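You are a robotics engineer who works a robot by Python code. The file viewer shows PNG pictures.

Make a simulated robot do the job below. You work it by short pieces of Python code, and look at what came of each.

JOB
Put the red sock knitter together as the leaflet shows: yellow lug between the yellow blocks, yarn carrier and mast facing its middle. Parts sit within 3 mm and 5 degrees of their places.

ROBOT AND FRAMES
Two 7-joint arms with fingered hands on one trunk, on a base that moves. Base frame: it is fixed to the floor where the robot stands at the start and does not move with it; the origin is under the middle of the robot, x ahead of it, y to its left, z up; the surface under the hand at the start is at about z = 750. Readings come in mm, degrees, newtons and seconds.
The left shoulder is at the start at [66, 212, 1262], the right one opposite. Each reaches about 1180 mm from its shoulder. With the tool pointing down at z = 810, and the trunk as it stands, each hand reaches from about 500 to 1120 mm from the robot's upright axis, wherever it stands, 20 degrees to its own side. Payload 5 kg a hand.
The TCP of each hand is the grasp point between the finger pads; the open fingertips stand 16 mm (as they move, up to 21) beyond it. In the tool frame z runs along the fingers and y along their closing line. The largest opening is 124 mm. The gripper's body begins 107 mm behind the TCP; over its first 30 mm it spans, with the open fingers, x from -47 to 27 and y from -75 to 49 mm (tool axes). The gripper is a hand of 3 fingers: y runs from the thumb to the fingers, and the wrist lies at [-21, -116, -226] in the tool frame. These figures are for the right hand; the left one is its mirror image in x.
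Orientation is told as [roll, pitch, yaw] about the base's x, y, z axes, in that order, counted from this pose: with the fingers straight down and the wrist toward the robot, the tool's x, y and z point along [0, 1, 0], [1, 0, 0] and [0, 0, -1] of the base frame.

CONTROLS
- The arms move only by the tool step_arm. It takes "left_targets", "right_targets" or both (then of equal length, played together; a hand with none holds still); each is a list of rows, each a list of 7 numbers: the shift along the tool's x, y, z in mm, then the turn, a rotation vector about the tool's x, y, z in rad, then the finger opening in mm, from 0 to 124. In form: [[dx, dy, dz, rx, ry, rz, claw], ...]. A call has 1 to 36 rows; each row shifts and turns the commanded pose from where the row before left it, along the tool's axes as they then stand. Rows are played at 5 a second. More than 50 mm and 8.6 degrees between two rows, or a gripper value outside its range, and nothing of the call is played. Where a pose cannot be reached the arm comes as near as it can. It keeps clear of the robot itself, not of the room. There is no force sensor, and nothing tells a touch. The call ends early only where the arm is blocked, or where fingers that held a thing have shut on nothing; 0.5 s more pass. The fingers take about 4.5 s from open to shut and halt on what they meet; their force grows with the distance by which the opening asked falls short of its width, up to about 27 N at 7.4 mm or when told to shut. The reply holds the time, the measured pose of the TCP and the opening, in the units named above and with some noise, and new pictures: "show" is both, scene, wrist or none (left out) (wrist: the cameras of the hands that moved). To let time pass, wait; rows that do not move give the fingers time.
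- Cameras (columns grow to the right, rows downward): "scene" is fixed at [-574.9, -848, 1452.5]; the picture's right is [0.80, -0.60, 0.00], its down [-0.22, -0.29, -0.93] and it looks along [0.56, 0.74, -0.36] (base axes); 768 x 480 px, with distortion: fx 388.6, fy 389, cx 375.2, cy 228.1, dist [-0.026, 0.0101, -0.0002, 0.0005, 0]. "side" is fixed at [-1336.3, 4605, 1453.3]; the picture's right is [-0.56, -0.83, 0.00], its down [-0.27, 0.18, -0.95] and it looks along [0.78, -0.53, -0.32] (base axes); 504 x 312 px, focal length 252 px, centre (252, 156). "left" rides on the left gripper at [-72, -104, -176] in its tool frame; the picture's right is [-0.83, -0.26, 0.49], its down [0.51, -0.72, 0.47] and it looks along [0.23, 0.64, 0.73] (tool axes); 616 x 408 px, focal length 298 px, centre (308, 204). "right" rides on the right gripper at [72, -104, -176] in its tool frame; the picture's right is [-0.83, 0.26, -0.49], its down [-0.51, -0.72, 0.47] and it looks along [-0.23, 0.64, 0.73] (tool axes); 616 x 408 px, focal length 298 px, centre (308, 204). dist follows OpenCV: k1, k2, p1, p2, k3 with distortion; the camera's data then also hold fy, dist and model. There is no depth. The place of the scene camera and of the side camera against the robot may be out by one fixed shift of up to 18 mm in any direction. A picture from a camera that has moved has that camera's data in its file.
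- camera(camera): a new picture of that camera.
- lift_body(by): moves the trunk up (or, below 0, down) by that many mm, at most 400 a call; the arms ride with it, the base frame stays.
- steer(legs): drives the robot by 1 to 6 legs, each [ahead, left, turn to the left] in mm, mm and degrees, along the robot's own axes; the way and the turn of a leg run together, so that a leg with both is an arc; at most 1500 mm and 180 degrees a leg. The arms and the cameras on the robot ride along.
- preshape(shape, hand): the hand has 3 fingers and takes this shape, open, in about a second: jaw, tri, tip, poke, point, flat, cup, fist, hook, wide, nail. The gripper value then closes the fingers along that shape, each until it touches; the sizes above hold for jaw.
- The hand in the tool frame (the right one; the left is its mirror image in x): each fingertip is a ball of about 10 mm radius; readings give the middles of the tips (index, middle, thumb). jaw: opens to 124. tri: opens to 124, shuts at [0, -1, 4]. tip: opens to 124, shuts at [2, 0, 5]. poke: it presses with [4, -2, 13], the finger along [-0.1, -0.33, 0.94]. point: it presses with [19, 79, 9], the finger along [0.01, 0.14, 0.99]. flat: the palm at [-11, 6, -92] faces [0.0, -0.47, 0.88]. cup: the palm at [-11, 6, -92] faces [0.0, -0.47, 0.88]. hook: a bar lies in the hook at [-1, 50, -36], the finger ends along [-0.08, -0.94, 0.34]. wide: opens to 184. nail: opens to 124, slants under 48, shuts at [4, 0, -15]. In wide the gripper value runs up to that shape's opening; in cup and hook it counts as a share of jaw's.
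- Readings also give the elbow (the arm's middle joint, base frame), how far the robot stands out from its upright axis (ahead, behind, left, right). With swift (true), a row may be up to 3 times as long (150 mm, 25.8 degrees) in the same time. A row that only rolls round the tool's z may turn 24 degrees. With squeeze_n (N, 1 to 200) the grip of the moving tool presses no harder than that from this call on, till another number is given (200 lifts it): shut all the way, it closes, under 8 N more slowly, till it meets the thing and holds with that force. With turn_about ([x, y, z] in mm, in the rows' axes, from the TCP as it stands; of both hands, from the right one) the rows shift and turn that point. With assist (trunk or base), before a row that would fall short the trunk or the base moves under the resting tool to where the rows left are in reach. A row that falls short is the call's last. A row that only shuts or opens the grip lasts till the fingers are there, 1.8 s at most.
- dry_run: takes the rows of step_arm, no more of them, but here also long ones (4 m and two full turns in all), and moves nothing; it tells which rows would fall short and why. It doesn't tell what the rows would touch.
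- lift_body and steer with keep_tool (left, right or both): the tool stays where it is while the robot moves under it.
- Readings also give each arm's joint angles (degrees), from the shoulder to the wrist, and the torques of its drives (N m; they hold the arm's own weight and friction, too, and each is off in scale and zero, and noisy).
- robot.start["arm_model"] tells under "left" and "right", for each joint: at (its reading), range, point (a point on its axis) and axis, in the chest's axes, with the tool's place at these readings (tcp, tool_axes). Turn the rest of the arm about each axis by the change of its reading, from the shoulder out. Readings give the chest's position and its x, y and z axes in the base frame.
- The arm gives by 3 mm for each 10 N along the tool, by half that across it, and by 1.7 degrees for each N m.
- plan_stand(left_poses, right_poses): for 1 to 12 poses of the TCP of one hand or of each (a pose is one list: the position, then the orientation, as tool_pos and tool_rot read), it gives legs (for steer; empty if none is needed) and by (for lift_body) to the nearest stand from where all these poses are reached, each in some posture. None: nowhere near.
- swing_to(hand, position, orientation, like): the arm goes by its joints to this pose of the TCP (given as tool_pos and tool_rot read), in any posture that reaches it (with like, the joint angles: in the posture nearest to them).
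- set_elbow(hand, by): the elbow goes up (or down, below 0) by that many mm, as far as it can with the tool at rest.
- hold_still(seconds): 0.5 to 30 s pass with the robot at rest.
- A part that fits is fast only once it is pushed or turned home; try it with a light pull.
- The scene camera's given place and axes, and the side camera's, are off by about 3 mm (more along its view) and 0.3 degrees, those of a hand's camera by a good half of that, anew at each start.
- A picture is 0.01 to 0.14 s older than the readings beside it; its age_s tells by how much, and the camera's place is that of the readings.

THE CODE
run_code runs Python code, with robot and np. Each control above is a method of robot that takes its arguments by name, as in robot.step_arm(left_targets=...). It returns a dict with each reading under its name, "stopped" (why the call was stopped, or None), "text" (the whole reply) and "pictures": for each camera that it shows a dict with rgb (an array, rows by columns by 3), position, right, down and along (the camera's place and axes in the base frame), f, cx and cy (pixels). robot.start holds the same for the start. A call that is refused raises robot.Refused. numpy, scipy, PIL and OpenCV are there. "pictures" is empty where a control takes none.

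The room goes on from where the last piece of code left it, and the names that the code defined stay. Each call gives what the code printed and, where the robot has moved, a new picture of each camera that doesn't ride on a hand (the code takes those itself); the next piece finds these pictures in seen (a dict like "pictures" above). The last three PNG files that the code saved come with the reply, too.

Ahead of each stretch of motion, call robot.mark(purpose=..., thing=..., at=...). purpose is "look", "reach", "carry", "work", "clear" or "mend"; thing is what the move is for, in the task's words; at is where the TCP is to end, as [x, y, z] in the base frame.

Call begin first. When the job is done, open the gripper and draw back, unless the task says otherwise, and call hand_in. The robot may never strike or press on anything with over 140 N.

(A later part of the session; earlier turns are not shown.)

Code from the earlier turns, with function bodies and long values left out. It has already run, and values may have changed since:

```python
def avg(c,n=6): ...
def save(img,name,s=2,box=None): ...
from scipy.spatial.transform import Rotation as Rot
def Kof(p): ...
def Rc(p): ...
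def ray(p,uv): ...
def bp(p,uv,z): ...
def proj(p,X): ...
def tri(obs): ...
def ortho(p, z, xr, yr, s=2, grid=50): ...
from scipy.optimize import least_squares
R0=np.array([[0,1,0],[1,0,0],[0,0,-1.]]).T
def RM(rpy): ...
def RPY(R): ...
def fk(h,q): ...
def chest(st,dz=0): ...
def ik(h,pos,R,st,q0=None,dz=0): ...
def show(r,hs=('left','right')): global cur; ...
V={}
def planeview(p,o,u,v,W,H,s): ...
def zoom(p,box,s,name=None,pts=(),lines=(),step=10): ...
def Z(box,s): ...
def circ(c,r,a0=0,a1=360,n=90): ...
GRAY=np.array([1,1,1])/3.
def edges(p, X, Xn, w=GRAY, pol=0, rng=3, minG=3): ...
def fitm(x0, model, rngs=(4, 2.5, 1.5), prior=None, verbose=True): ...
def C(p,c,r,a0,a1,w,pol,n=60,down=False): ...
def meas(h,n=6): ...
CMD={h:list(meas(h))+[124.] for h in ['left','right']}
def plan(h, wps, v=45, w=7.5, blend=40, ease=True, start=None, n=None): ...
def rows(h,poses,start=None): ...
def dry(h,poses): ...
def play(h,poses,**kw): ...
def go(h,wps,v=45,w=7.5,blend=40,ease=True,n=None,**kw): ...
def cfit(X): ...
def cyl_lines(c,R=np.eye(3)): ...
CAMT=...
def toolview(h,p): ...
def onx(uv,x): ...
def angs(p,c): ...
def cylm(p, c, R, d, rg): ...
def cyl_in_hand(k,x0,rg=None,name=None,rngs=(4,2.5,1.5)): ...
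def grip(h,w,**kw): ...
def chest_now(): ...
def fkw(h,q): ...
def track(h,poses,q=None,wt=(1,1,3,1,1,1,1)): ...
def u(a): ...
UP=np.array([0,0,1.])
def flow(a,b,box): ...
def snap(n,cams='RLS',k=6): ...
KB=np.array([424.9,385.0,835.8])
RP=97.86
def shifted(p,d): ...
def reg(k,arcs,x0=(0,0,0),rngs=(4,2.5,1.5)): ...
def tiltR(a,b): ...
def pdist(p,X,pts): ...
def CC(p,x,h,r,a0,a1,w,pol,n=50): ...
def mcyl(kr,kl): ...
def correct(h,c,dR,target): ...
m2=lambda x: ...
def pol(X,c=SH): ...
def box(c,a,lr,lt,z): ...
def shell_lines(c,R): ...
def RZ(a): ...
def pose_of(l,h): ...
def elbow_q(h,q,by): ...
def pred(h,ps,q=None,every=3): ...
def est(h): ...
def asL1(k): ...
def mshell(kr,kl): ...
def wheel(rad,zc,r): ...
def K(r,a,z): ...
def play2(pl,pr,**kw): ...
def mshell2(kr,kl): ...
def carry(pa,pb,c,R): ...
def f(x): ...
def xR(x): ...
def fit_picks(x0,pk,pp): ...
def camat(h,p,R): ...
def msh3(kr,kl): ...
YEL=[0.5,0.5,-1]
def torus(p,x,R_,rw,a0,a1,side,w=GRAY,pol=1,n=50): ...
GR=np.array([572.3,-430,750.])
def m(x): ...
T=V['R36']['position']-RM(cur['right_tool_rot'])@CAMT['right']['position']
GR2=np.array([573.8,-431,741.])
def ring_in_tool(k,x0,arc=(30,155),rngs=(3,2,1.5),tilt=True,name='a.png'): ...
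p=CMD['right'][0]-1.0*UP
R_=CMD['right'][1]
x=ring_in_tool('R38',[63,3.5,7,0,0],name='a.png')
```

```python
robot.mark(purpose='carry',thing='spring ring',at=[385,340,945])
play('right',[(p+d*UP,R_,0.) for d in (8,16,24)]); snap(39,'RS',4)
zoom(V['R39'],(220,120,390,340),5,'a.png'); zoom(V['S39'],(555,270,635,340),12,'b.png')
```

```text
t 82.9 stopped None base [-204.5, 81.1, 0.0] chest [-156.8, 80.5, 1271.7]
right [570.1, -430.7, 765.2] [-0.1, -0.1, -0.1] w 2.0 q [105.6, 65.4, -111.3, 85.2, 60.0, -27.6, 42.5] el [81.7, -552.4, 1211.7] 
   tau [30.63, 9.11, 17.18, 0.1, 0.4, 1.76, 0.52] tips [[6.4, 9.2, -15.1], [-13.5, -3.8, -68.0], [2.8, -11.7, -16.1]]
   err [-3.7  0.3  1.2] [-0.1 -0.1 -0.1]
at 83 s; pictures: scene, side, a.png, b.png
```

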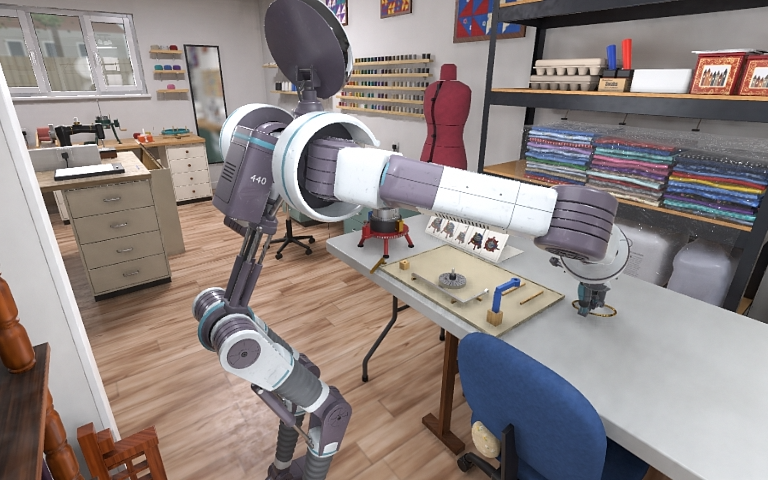

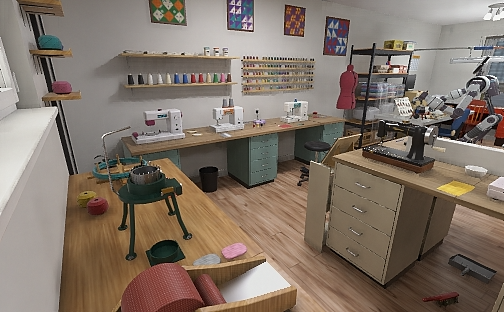

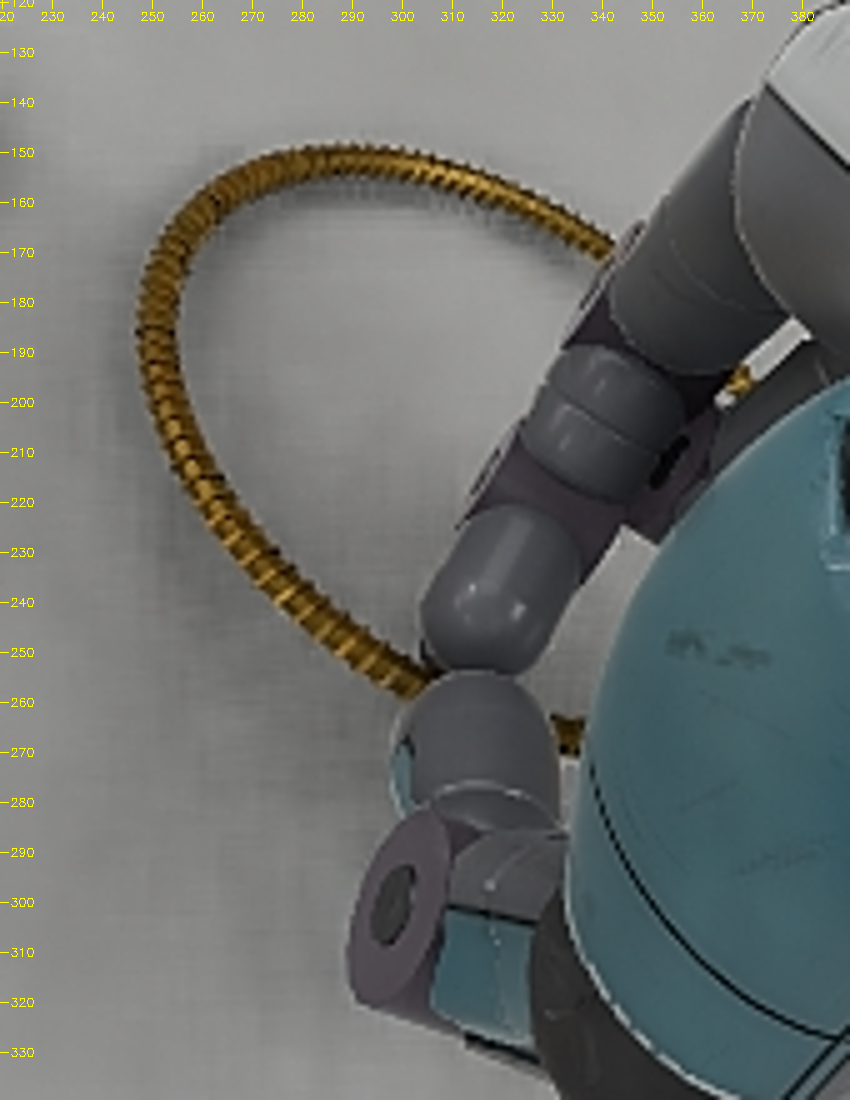

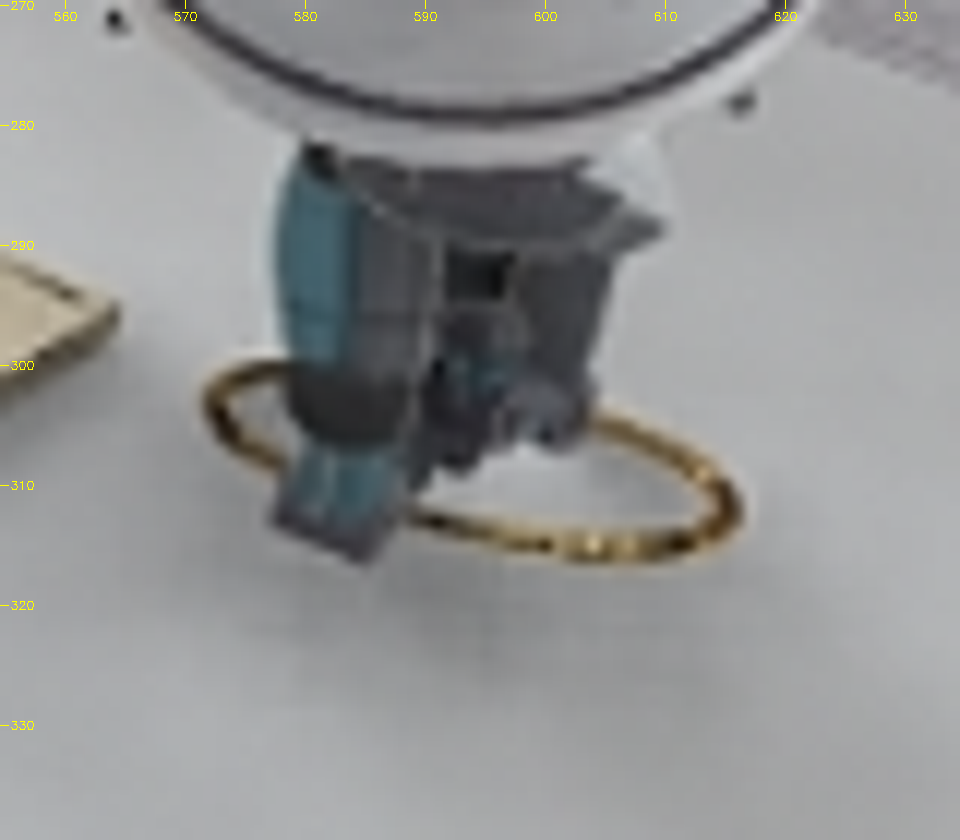

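```python
PIN=np.array([3.7,3.8,6.5])
def ring_tool(k,a0,name='a.png',rngs=(5,3,1.5),arc=(10,168)):
    p=toolview('right',V[k]); p=dict(p,**{a:R0@p[a] for a in ['position','right','down','along']})
    def pose(x):
        R=Rot.from_euler('xyz',x[:3],degrees=True).as_matrix(); return PIN+x[3:6]+R@[61.03,0,0],R
    def m(x):
        c,R=pose(x); n=R[:,2]; ax=np.cross(UP,n); ang=np.degrees(np.arcsin(np.linalg.norm(ax))); ax=ax/(np.linalg.norm(ax)+1e-12)*ang
        return [torus(p,np.r_[c,ax[:2]],61.03,2.75,arc[0],arc[1],sd,YEL,-1) for sd in (1,-1)]
    x=fitm(np.r_[a0,0,0,0],m,rngs,prior=lambda x:x[3:6]*1.5)
    zoom(p,(220,120,390,340),5,name,lines=[a[1] for a in m(x)]); return x,pose(x)
ring_tool('R39',[0,9,1])
play('right',[(CMD['right'][0],R_,0.)]*4+[(p+d*UP,R_,0.) for d in (28,32,36)],squeeze_n=22); snap(40,'RS',4)
ring_tool('R40',[0,11,1],name='b.png'); zoom(V['S40'],(555,270,635,340),12,'c.png')
```

```text
fit [-6.16, 8.51, 1.84, -1.03, -0.03, -0.5] [(48, 0.25), (48, 0.29)]
t 84.5 stopped None base [-204.5, 81.1, 0.0] chest [-156.8, 80.5, 1271.7]
right [569.0, -432.4, 780.2] [-0.1, -0.1, -0.2] w 0.0 q [106.6, 66.4, -110.8, 86.3, 60.8, -28.9, 41.5] el [79.4, -557.3, 1218.2] 
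   tau [28.07, 7.0, 17.99, -1.03, 0.27, 1.39, 0.57] tips [[6.2, 9.4, -12.7], [-12.9, -3.4, -70.1], [0.3, -10.9, -16.1]]
   err [-4.8 -1.4  4.2] [-0.1 -0.1 -0.2]
fit [-7.53, 14.47, 8.26, 0.22, 0.04, 0.07] [(21, 0.4), (22, 0.26)]
at 85 s; pictures: scene, side, a.png, b.png, c.png
```

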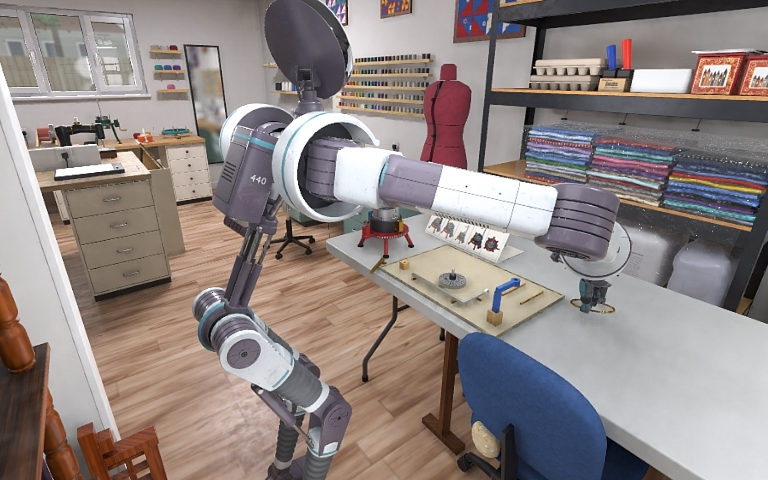

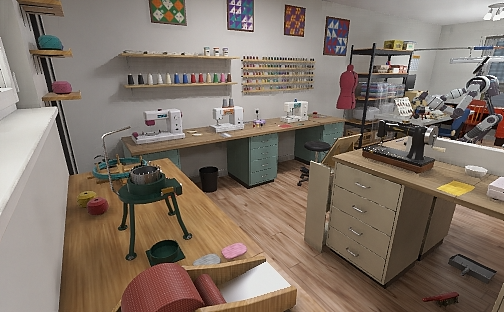

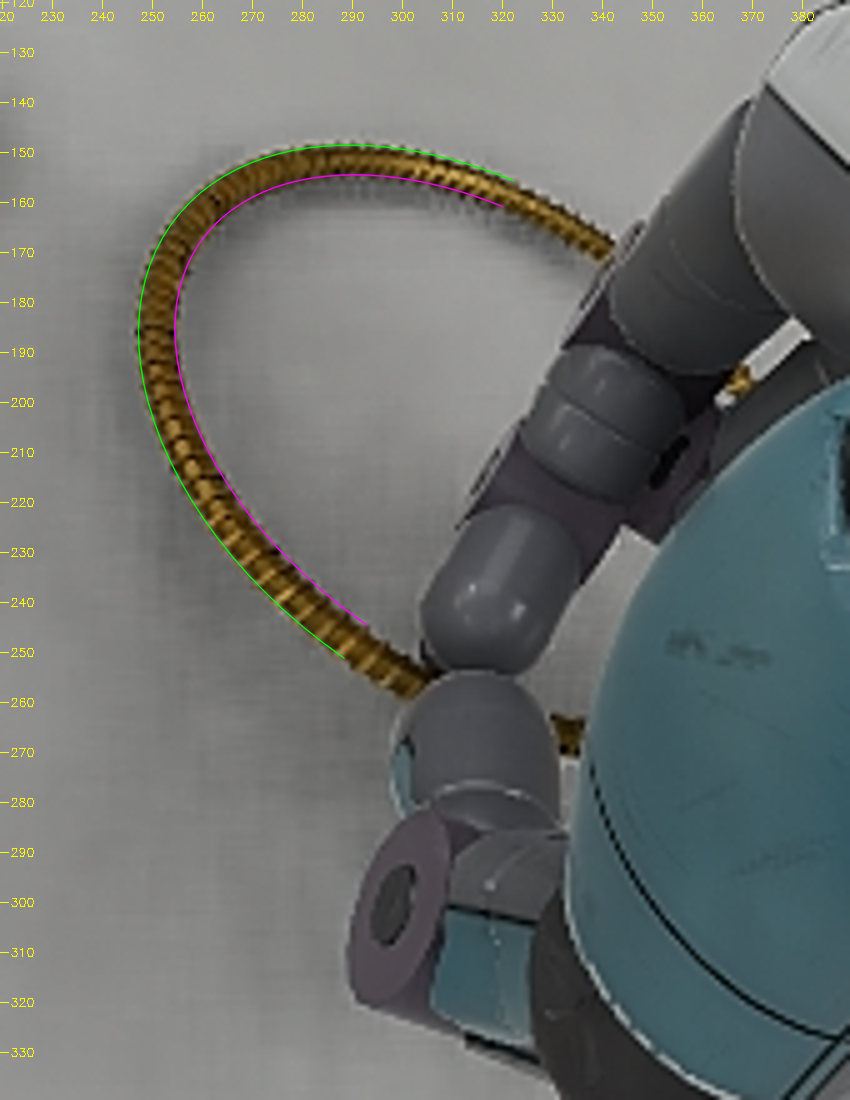

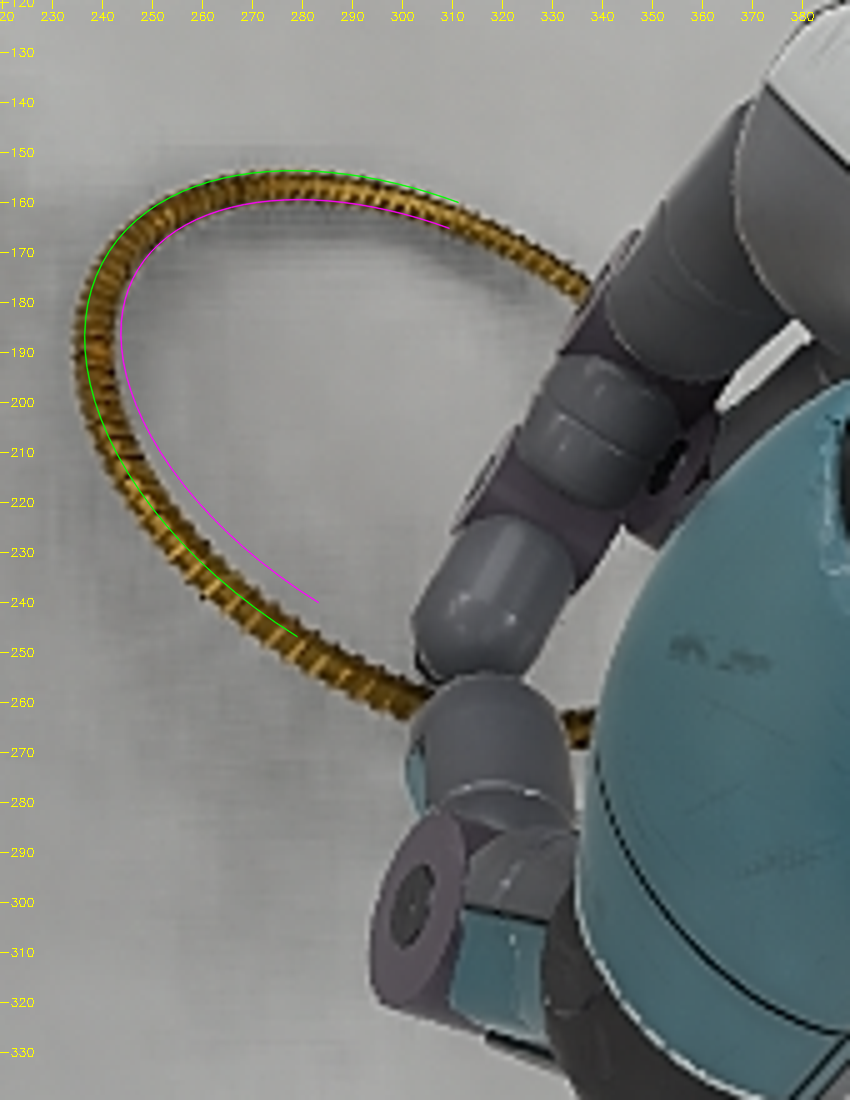

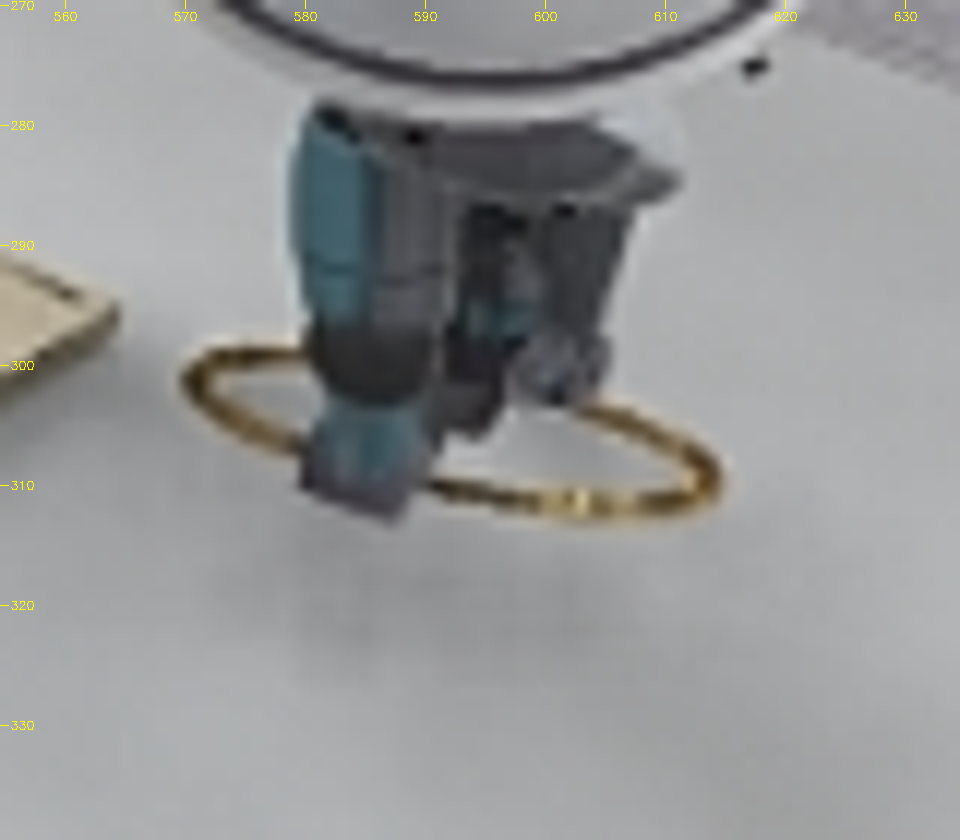

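```python
x,(c,R)=ring_tool('R40',[0,16,10],name='a.png',rngs=(6,4,3,1.5)); print(c,R[:,0])
T=est('right')[0]; pts=circ((0,0,0),61.03,n=73)@R.T+c+T; low=pts[pts[:,2].argmin()]; print('lowest',low,T)
```

```text
fit [-5.69, 12.63, 8.6, -0.57, -0.05, -6.05] [(50, 0.2), (45, 0.37)]
[ 62.   12.7 -12.9] [ 1.   0.1 -0.2]
lowest [ 680.5 -385.7  752.4] [ 569.5 -431.8  779.9]
at 85 s; pictures: a.png
```

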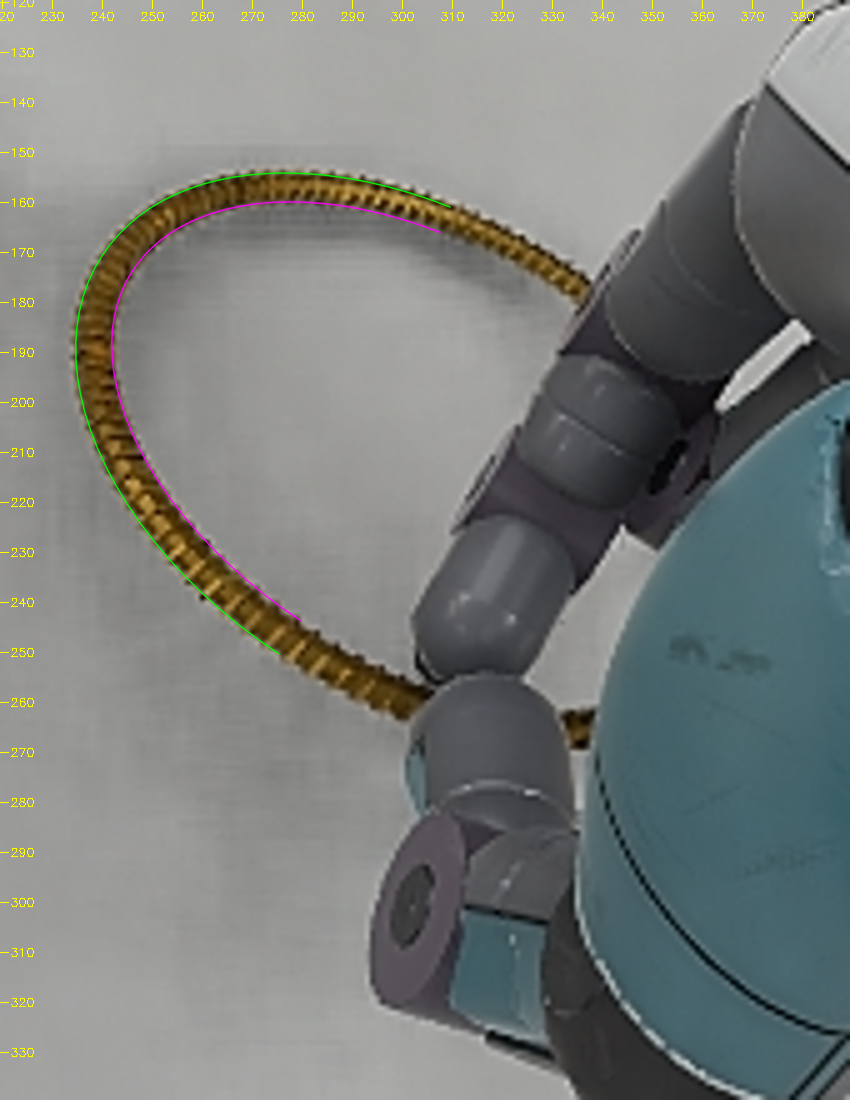

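```python
p0=CMD['right'][0].copy(); th0=np.radians(15)
def arc(th): return p0+122*(np.cos(th0)-np.cos(th))*u(7)+(122*(np.sin(th)-np.sin(th0))+2)*UP
play('right',[(arc(np.radians(a)),R_,0.) for a in (17,21,27,34,41,48,54,58,60)],squeeze_n=8); snap(41,'RS',4)
zoom(V['R41'],(180,150,390,380),4,'a.png'); zoom(V['S41'],(555,250,645,340),10,'b.png')
```

```text
t 86.6 stopped None base [-204.5, 81.1, 0.0] chest [-156.8, 80.5, 1271.8]
right [627.3, -422.5, 855.6] [-0.1, -0.1, -0.1] w 0.0 q [112.6, 62.7, -109.4, 81.6, 71.9, -34.7, 32.0] el [108.3, -542.9, 1241.9] 
   tau [32.65, 6.31, 18.39, -0.55, 0.01, 1.83, 0.65] tips [[5.8, 7.8, -14.3], [-13.4, -3.0, -71.2], [3.6, -12.2, -15.5]]
   err [-2.9  1.6  3.5] [-0.1 -0.1 -0.1]
at 87 s; pictures: scene, side, a.png, b.png
```

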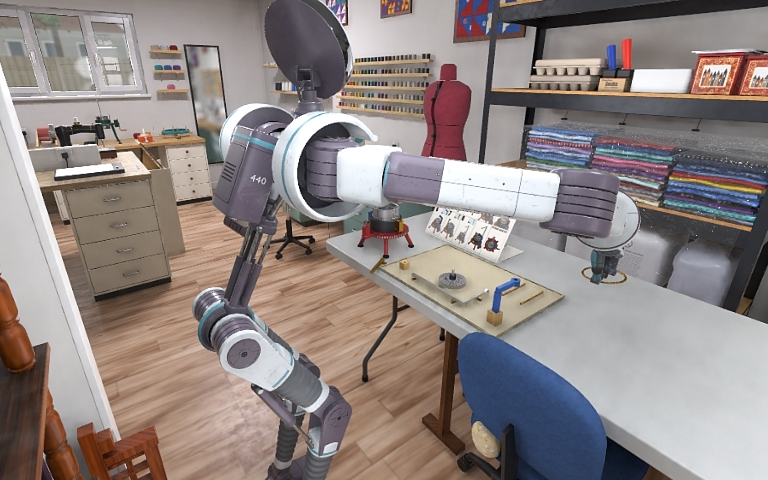

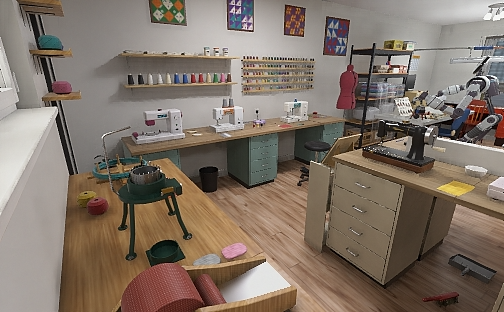

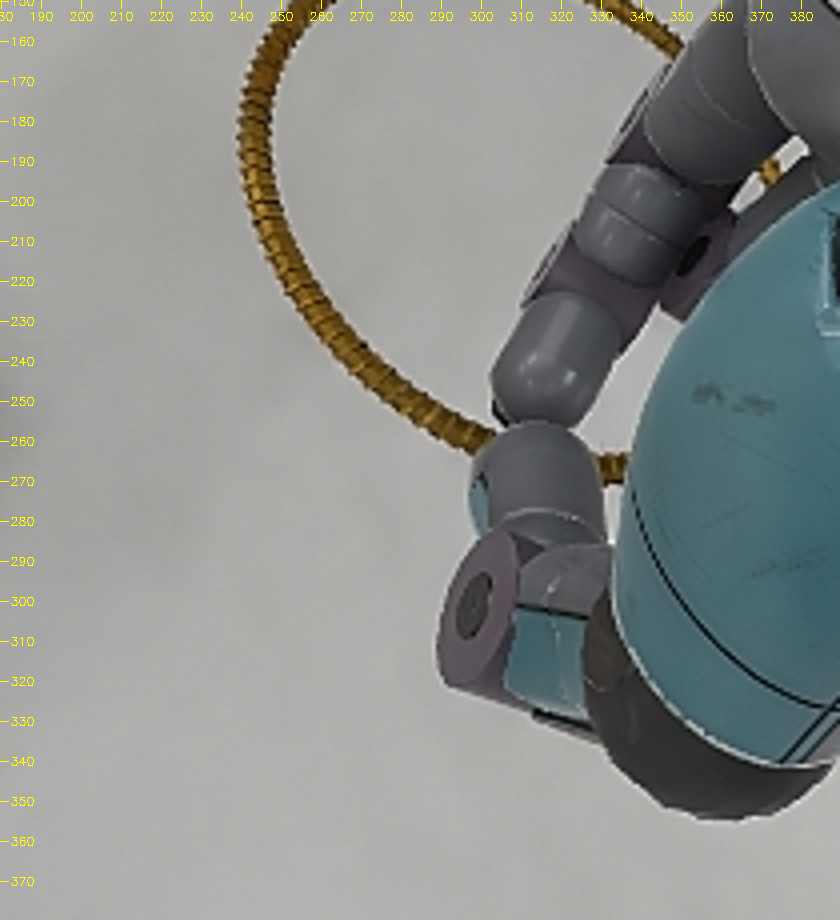

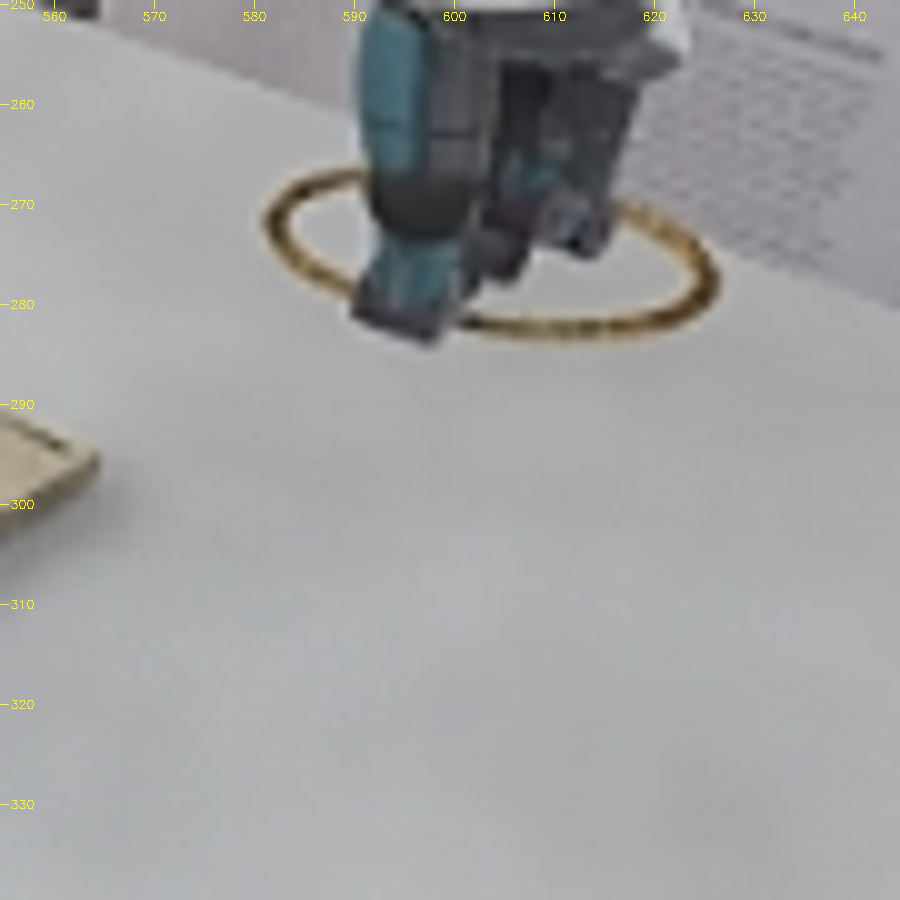

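```python
x,(cr,Rr_)=ring_tool('R41',[0,3,9],name='a.png',rngs=(6,4,3,1.5)); print(cr,Rr_[:,2])
yaw=35; Th=K(0,0,968)-RZ(yaw)@(cr-[2.3,-1,0]); print(Th)
ps=plan('right',[((560,-250,915),(0,0,5),None),((440,150,975),(0,0,25),None),(Th,(0,0,yaw),None)],v=36,blend=90)
pred('right',ps,every=5);dry('right',ps)
```

```text
fit [-5.34, -0.39, 8.74, -0.24, -0.04, -7.13] [(48, 0.35), (49, 0.34)]
[63.8 13.  -0.2] [-0.   0.1  1. ]
[382.6 338.2 968.2]
4 tcp [ 580. -299.  897.] q [ 116.   64. -108.   99.   60.  -44.   48.] el [ 103. -545. 1255.] wr [ 466. -328. 1122.] margin 39 err 0.0
9 tcp [ 525. -135.  932.] q [ 117.   57. -106.  113.   53.  -53.   60.] el [ 149. -515. 1264.] wr [ 416. -177. 1158.] margin 31 err 0.0
14 tcp [475.  34. 958.] q [ 118.   44. -104.  119.   51.  -61.   69.] el [ 232. -435. 1272.] wr [ 373.  -25. 1183.] margin 25 err 0.0
19 tcp [424. 202. 973.] q [ 118.   26. -101.  117.   51.  -67.   75.] el [ 308. -306. 1276.] wr [ 331.  130. 1198.] margin 27 err 0.0
24 tcp [383. 338. 968.] q [ 116.   10. -100.  110.   52.  -67.   75.] el [ 339. -181. 1267.] wr [ 300.  254. 1194.] margin 33 err 0.0
dry 25 every row is in reach
right fingertips at the last pose, as now bent (base frame): [[385.0, 349.0, 983.0], [387.0, 327.0, 1040.0], [370.0, 335.0, 985.0]]
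at 87 s; pictures: scene, side, a.png
```

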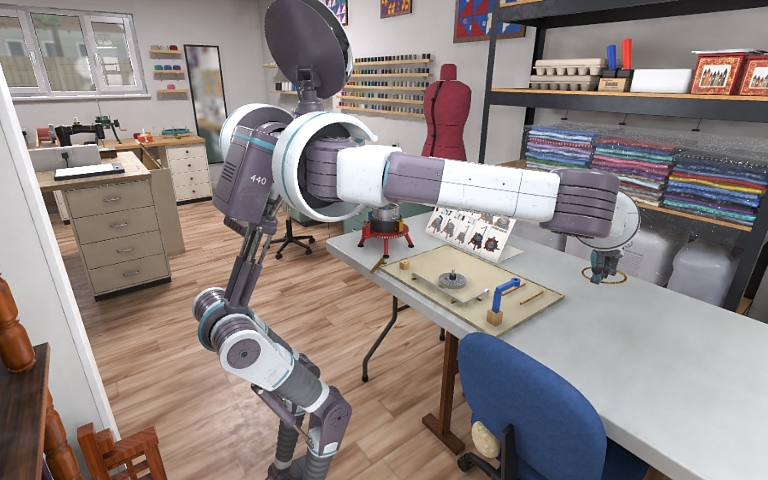

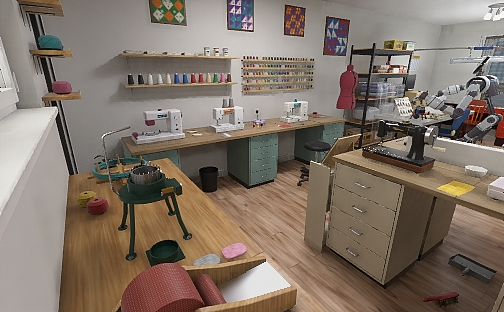

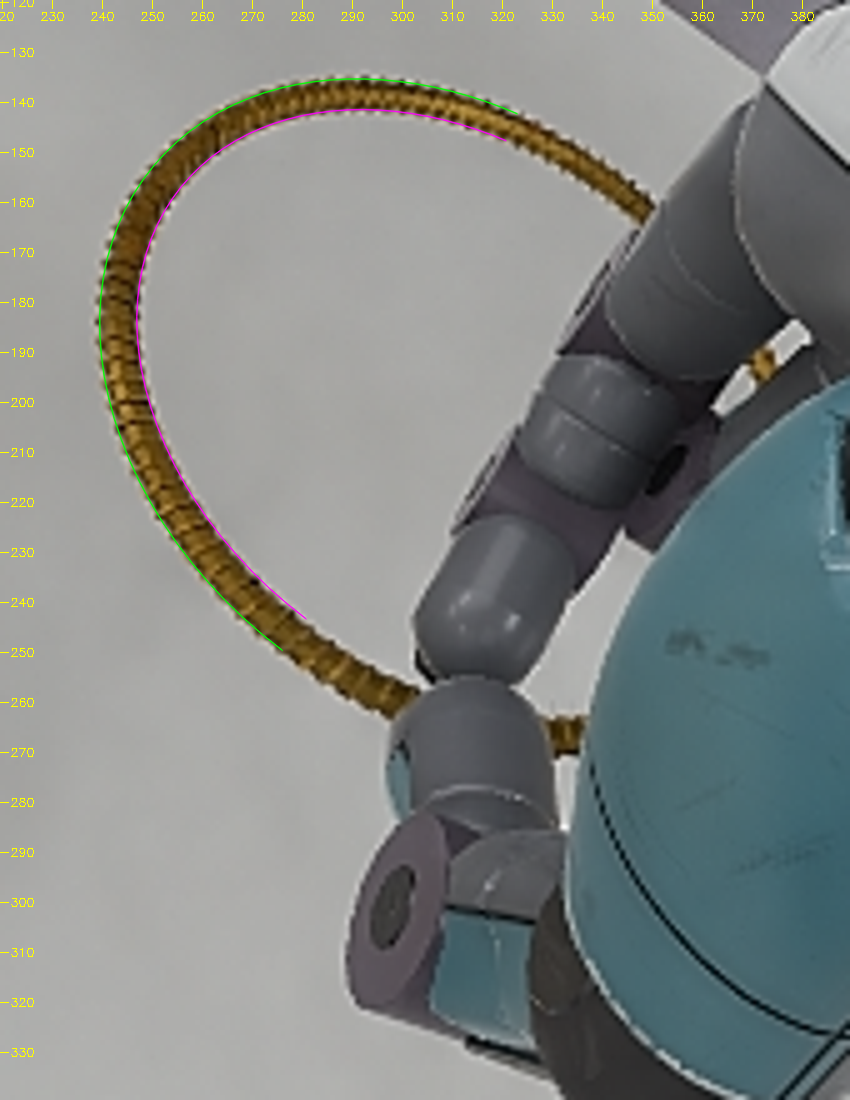

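```python
Th=Th+12*UP
robot.mark(purpose='carry',thing='spring ring',at=(Th-38*UP).tolist())
ps=plan('right',[((560,-250,915),(0,0,5),None),((440,150,985),(0,0,25),None),(Th,(0,0,yaw),None)],v=36,blend=90)
play('right',ps); snap(42,'RL')
reg('R42',[(115,170),(205,255)],x0=(0,2,2.5)); reg('L42',[(20,80),(115,170),(200,225)],x0=(0,0,2))
zoom(V['R42r'],(130,120,390,400),4,'a.png',lines=[circ(KB,RP)]);zoom(V['L42r'],(340,160,560,400),5,'b.png',lines=[circ(KB,RP)])
```

```text
t 92.2 stopped None base [-204.5, 81.1, 0.0] chest [-156.9, 80.4, 1272.0]
right [380.3, 339.1, 980.8] [-0.1, -0.2, 34.6] w 0.0 q [117.9, 9.8, -100.0, 110.2, 52.7, -67.7, 76.2] el [336.4, -177.1, 1283.2] 
   tau [34.57, 6.07, 18.69, 0.53, -0.54, 1.19, 0.83] tips [[5.8, 7.8, -14.3], [-13.4, -3.0, -71.2], [3.6, -12.2, -15.5]]
   err [-2.3  0.9  0.6] [ 0.  -0.2 -0.4]
fit [-0.59, -0.88, 1.14] [(40, 0.13), (38, 0.12)]
fit [-0.49, -0.26, 1.39] [(40, 0.13), (40, 0.13), (40, 0.13)]
at 92 s; pictures: scene, side, a.png, b.png
```

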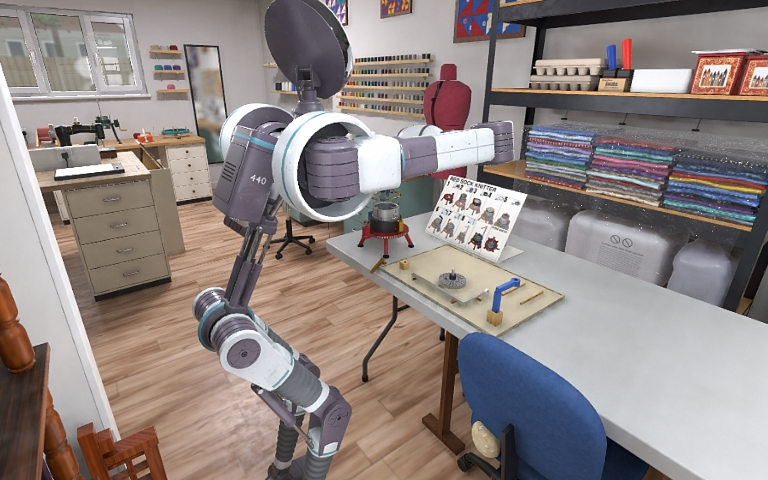

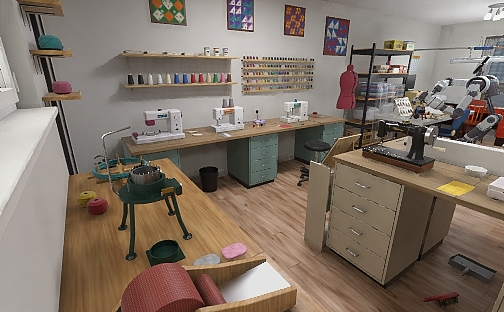

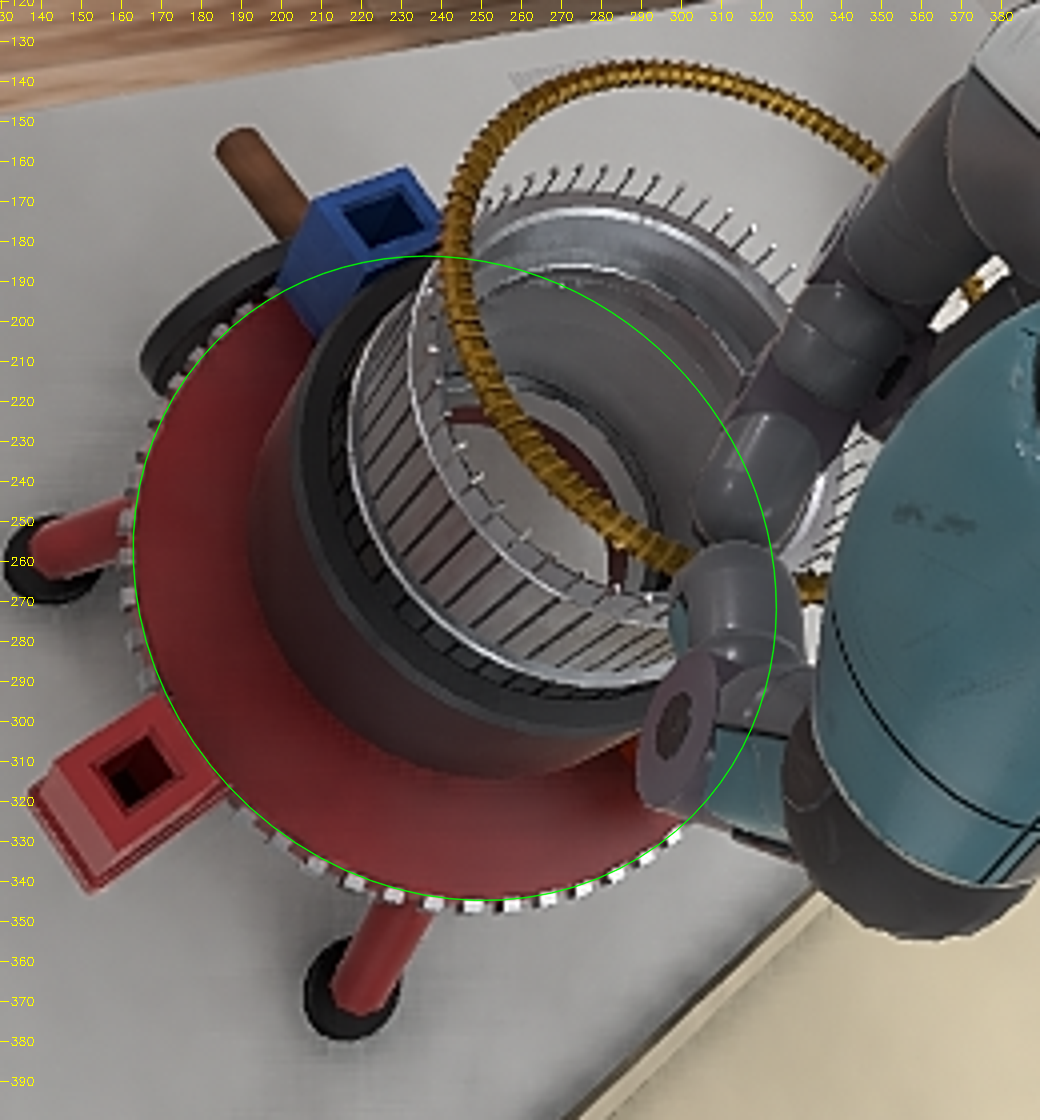

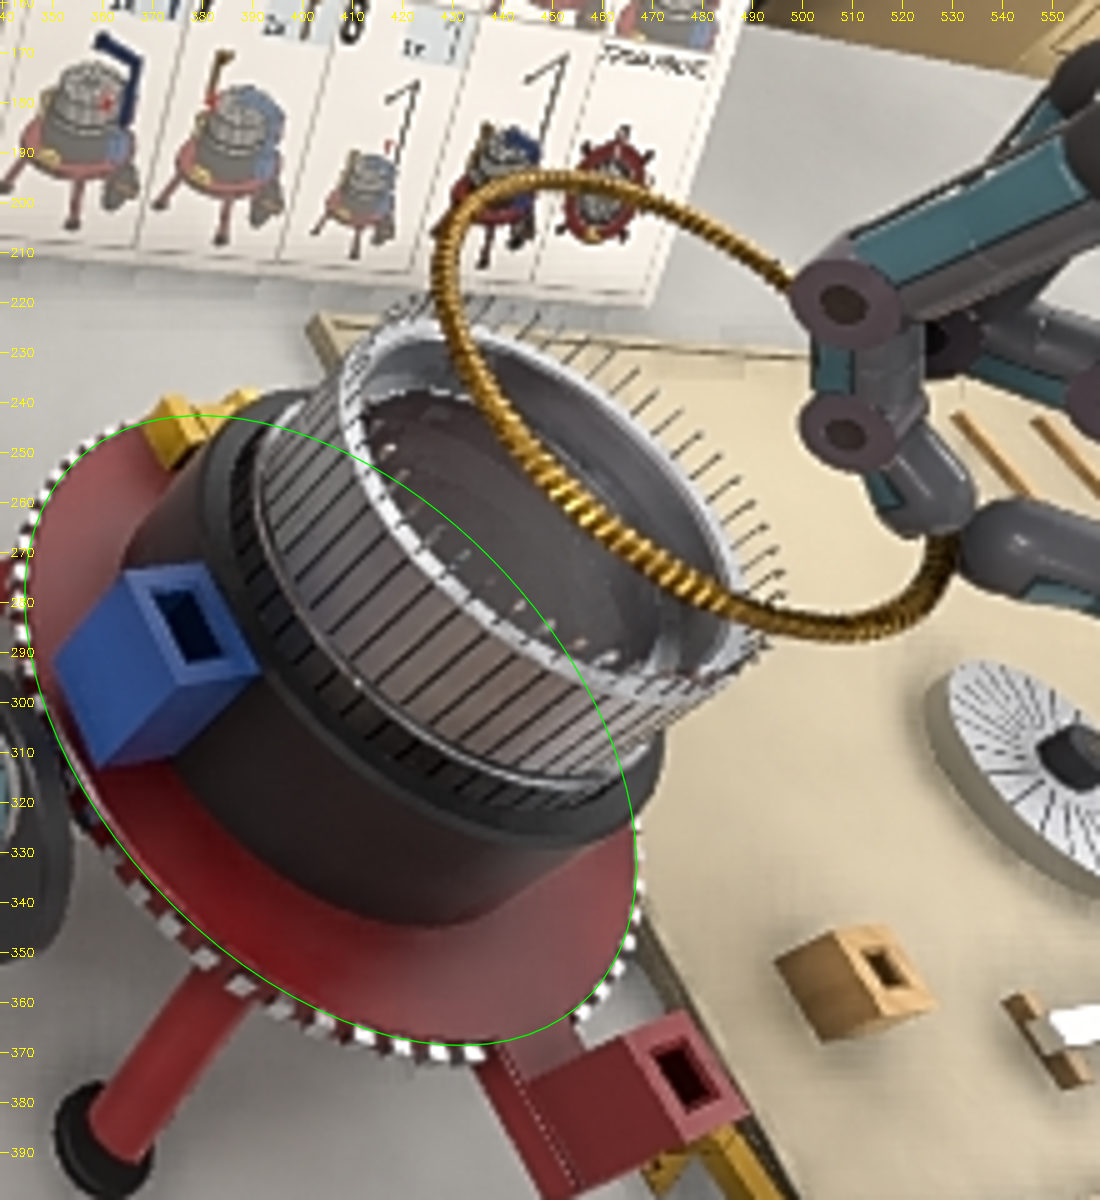

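```python
zr=Z((130,120),4);zl=Z((340,160),5)
pk=[('R42r',[zr(*a) for a in [(870,158),(760,95),(650,72),(520,118),(457,240),(478,370),(550,472),(660,550),(810,588)]]),('L42r',[zl(*a) for a in [(780,275),(670,210),(550,180),(460,215),(447,300),(490,420),(600,530),(720,600),(840,628),(930,580)]])]
f=lambda x:np.concatenate([pdist(V[k],circ((0,0,0),61.03,n=180)@tiltR(*x[3:5]).T+x[:3],pt) for k,pt in pk])
s=least_squares(f,[424,386,985,0,0]); print(s.x,abs(s.fun).mean())
def mring(kr,kl,al=(-25,190),ar=(30,200)):
    return lambda x:[torus(V[k],x,x[5],2.75,a[0],a[1],sd,YEL,-1,70) for k,a in [(kr,ar),(kl,al)] for sd in (1,-1)]
mr=mring('R42r','L42r'); xg=fitm(np.r_[s.x,61],mr,(2,1.5))
def mrim(kr,kl):
    def m(x):
        y=np.r_[x[:3],0,0]
        return [CC(V[kr],y,0,x[3],10,75,GRAY,1),CC(V[kr],y,0,x[3],125,205,GRAY,-1),CC(V[kl],y,0,x[3],60,165,GRAY,-1),CC(V[kl],y,0,x[3],215,310,YEL,1)]
    return m
mm=mrim('R42r','L42r'); xm=fitm([KB[0],KB[1],933.7,56.5],mm,(2,1.5))
zoom(V['R42r'],(200,120,390,320),5,'a.png',lines=[a[1] for a in mr(xg)[:2]+mm(xm)[:2]]+[circ(xm[:3]+10*UP,55)]);zoom(V['L42r'],(380,180,550,330),7,'b.png',lines=[a[1] for a in mr(xg)[2:]+mm(xm)[2:]]+[circ(xm[:3]+10*UP,55),circ(xm[:3]-34*UP,60,60,170)])
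```

```text
[421.6 382.4 983.2  -4.5  -4.2] 0.3696497104015794
fit [421.32, 381.93, 984.23, -3.79, -3.95, 61.46] [(52, 0.52), (68, 0.38), (70, 0.22), (58, 0.25)]
fit [423.08, 385.38, 935.59, 56.67] [(49, 0.13), (50, 0.17), (50, 0.26), (46, 0.15)]
at 92 s; pictures: a.png, b.png
```

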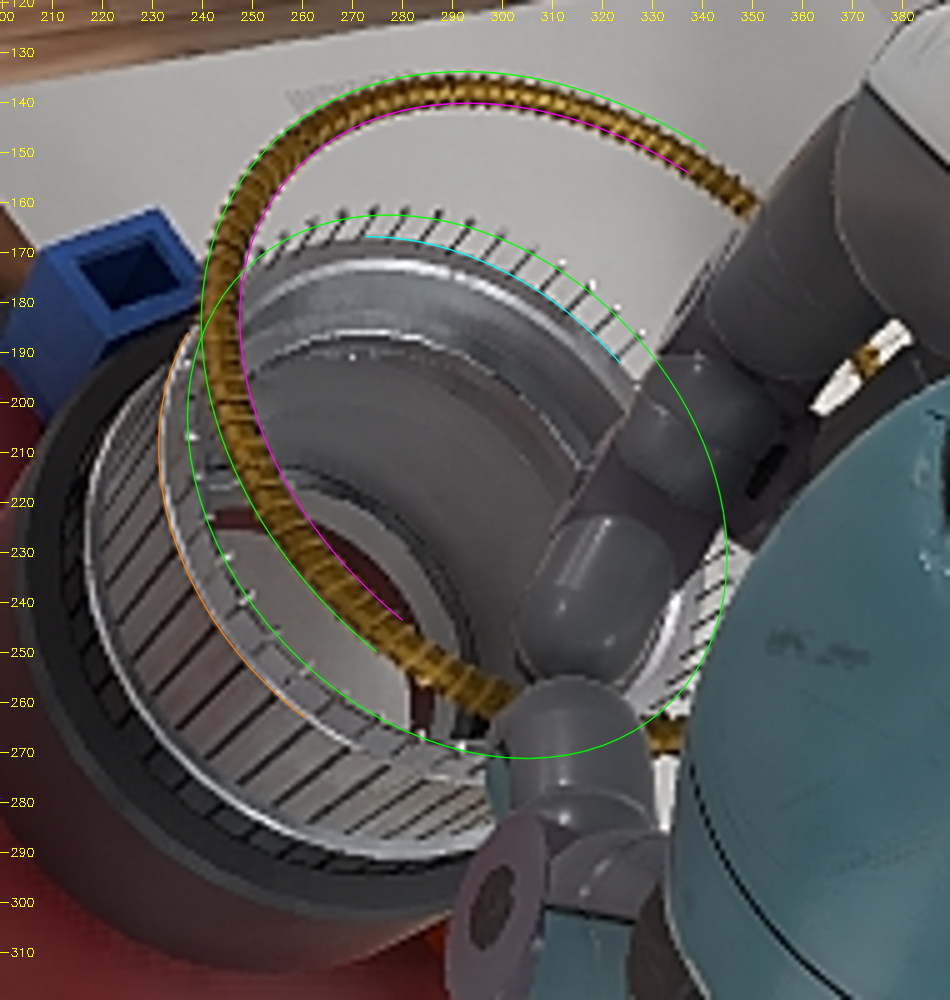

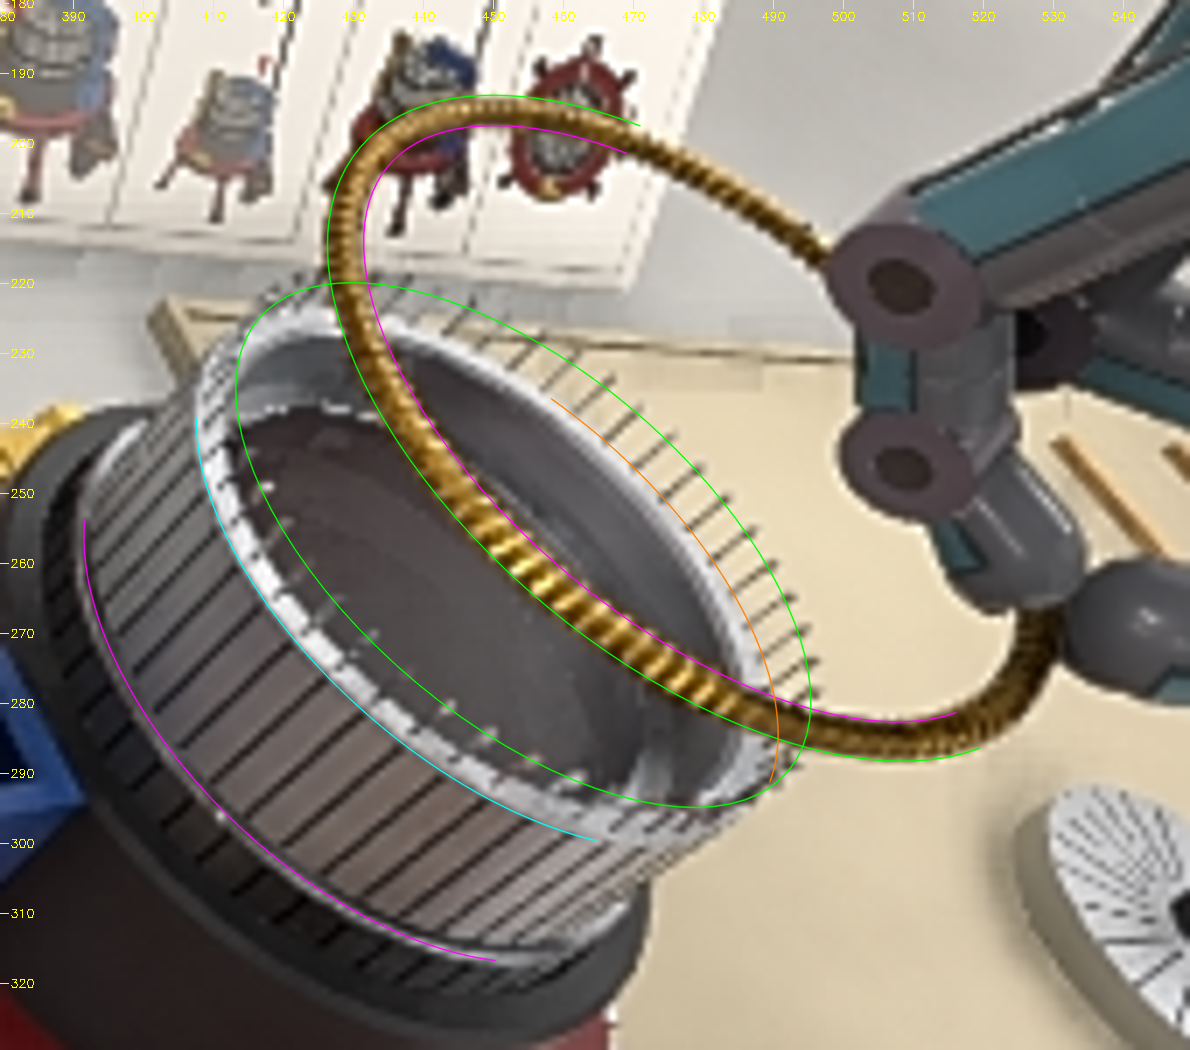

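```python
def align(n0,n1):
    ax=np.cross(n0,n1); s=np.linalg.norm(ax); return Rot.from_rotvec(ax/(s+1e-12)*np.arctan2(s,n0@n1)).as_matrix()
nT=np.cos(np.radians(9))*UP+np.sin(np.radians(9))*u(43)
RC=np.array([423.5,385.3,935.3])
tg=correct('right',xg[:3],align(tiltR(*xg[3:5])[:,2],nT),RC+15*UP); print(tg[0],RPY(tg[1]))
ps=plan('right',[(tg[0]+12*UP,tg[1],None),tg],v=12,w=3,blend=5); pred('right',ps)
play('right',ps); snap(43,'RL')
reg('R43',[(115,170),(205,250)],x0=(0,0,1.5)); reg('L43',[(20,80),(115,170),(200,225)],x0=(0,0,2))
t0=9*np.cross(UP,u(43))
mr=mring('R43r','L43r',al=(0,190)); xg=fitm(np.r_[RC+15*UP,t0[:2],61.3],mr,(5,3,2,1.5),prior=lambda x:(x[5:]-61.3)*5)
mm=mrim('R43r','L43r'); m3=lambda x:mm(x)[1:]; xm=fitm(np.r_[RC,56.6],m3,(2,1.5),prior=lambda x:(x[3:]-56.6)*5)
zoom(V['R43r'],(200,120,390,320),5,'a.png',lines=[a[1] for a in mr(xg)[:2]+mm(xm)[:2]]);zoom(V['L43r'],(380,180,550,330),7,'b.png',lines=[a[1] for a in mr(xg)[2:]+mm(xm)[2:]])
```

```text
[384.2 342.2 955.2] [ 4.  10.  34.5]
2 tcp [383. 340. 974.] q [117.  10. -99. 107.  60. -66.  72.] el [ 339. -176. 1276.] wr [ 322.  262. 1208.] margin 33 err 0.0
5 tcp [384. 342. 959.] q [116.   9. -99. 103.  65. -66.  68.] el [ 340. -169. 1265.] wr [ 343.  269. 1199.] margin 32 err 0.0
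6 tcp [384. 342. 955.] q [116.   9. -99. 103.  65. -66.  68.] el [ 340. -169. 1263.] wr [ 343.  269. 1195.] margin 32 err 0.0
t 93.9 stopped None base [-204.5, 81.1, 0.0] chest [-156.7, 80.5, 1271.6]
right [384.2, 343.7, 955.3] [3.7, 9.6, 34.4] w 0.0 q [115.9, 8.4, -99.2, 102.9, 64.8, -65.8, 68.7] el [337.6, -165.0, 1267.1] 
   tau [35.18, 4.13, 19.95, 0.14, -0.25, 1.32, 0.86] tips [[5.8, 7.8, -14.3], [-13.4, -3.0, -71.2], [3.6, -12.2, -15.5]]
   err [0.  1.5 0.1] [-0.1 -0.5 -0. ]
fit [0.39, 0.42, 0.35] [(40, 0.13), (40, 0.25)]
fit [-0.38, -0.33, 1.24] [(40, 0.13), (40, 0.13), (40, 0.13)]
fit [425.86, 386.4, 950.33, -6.37, 6.48, 61.24] [(67, 0.55), (61, 0.47), (70, 0.25), (66, 0.34)]
fit [423.78, 385.24, 935.17, 56.62] [(39, 0.2), (33, 0.36), (39, 0.19)]
at 94 s; pictures: scene, side, a.png, b.png
```

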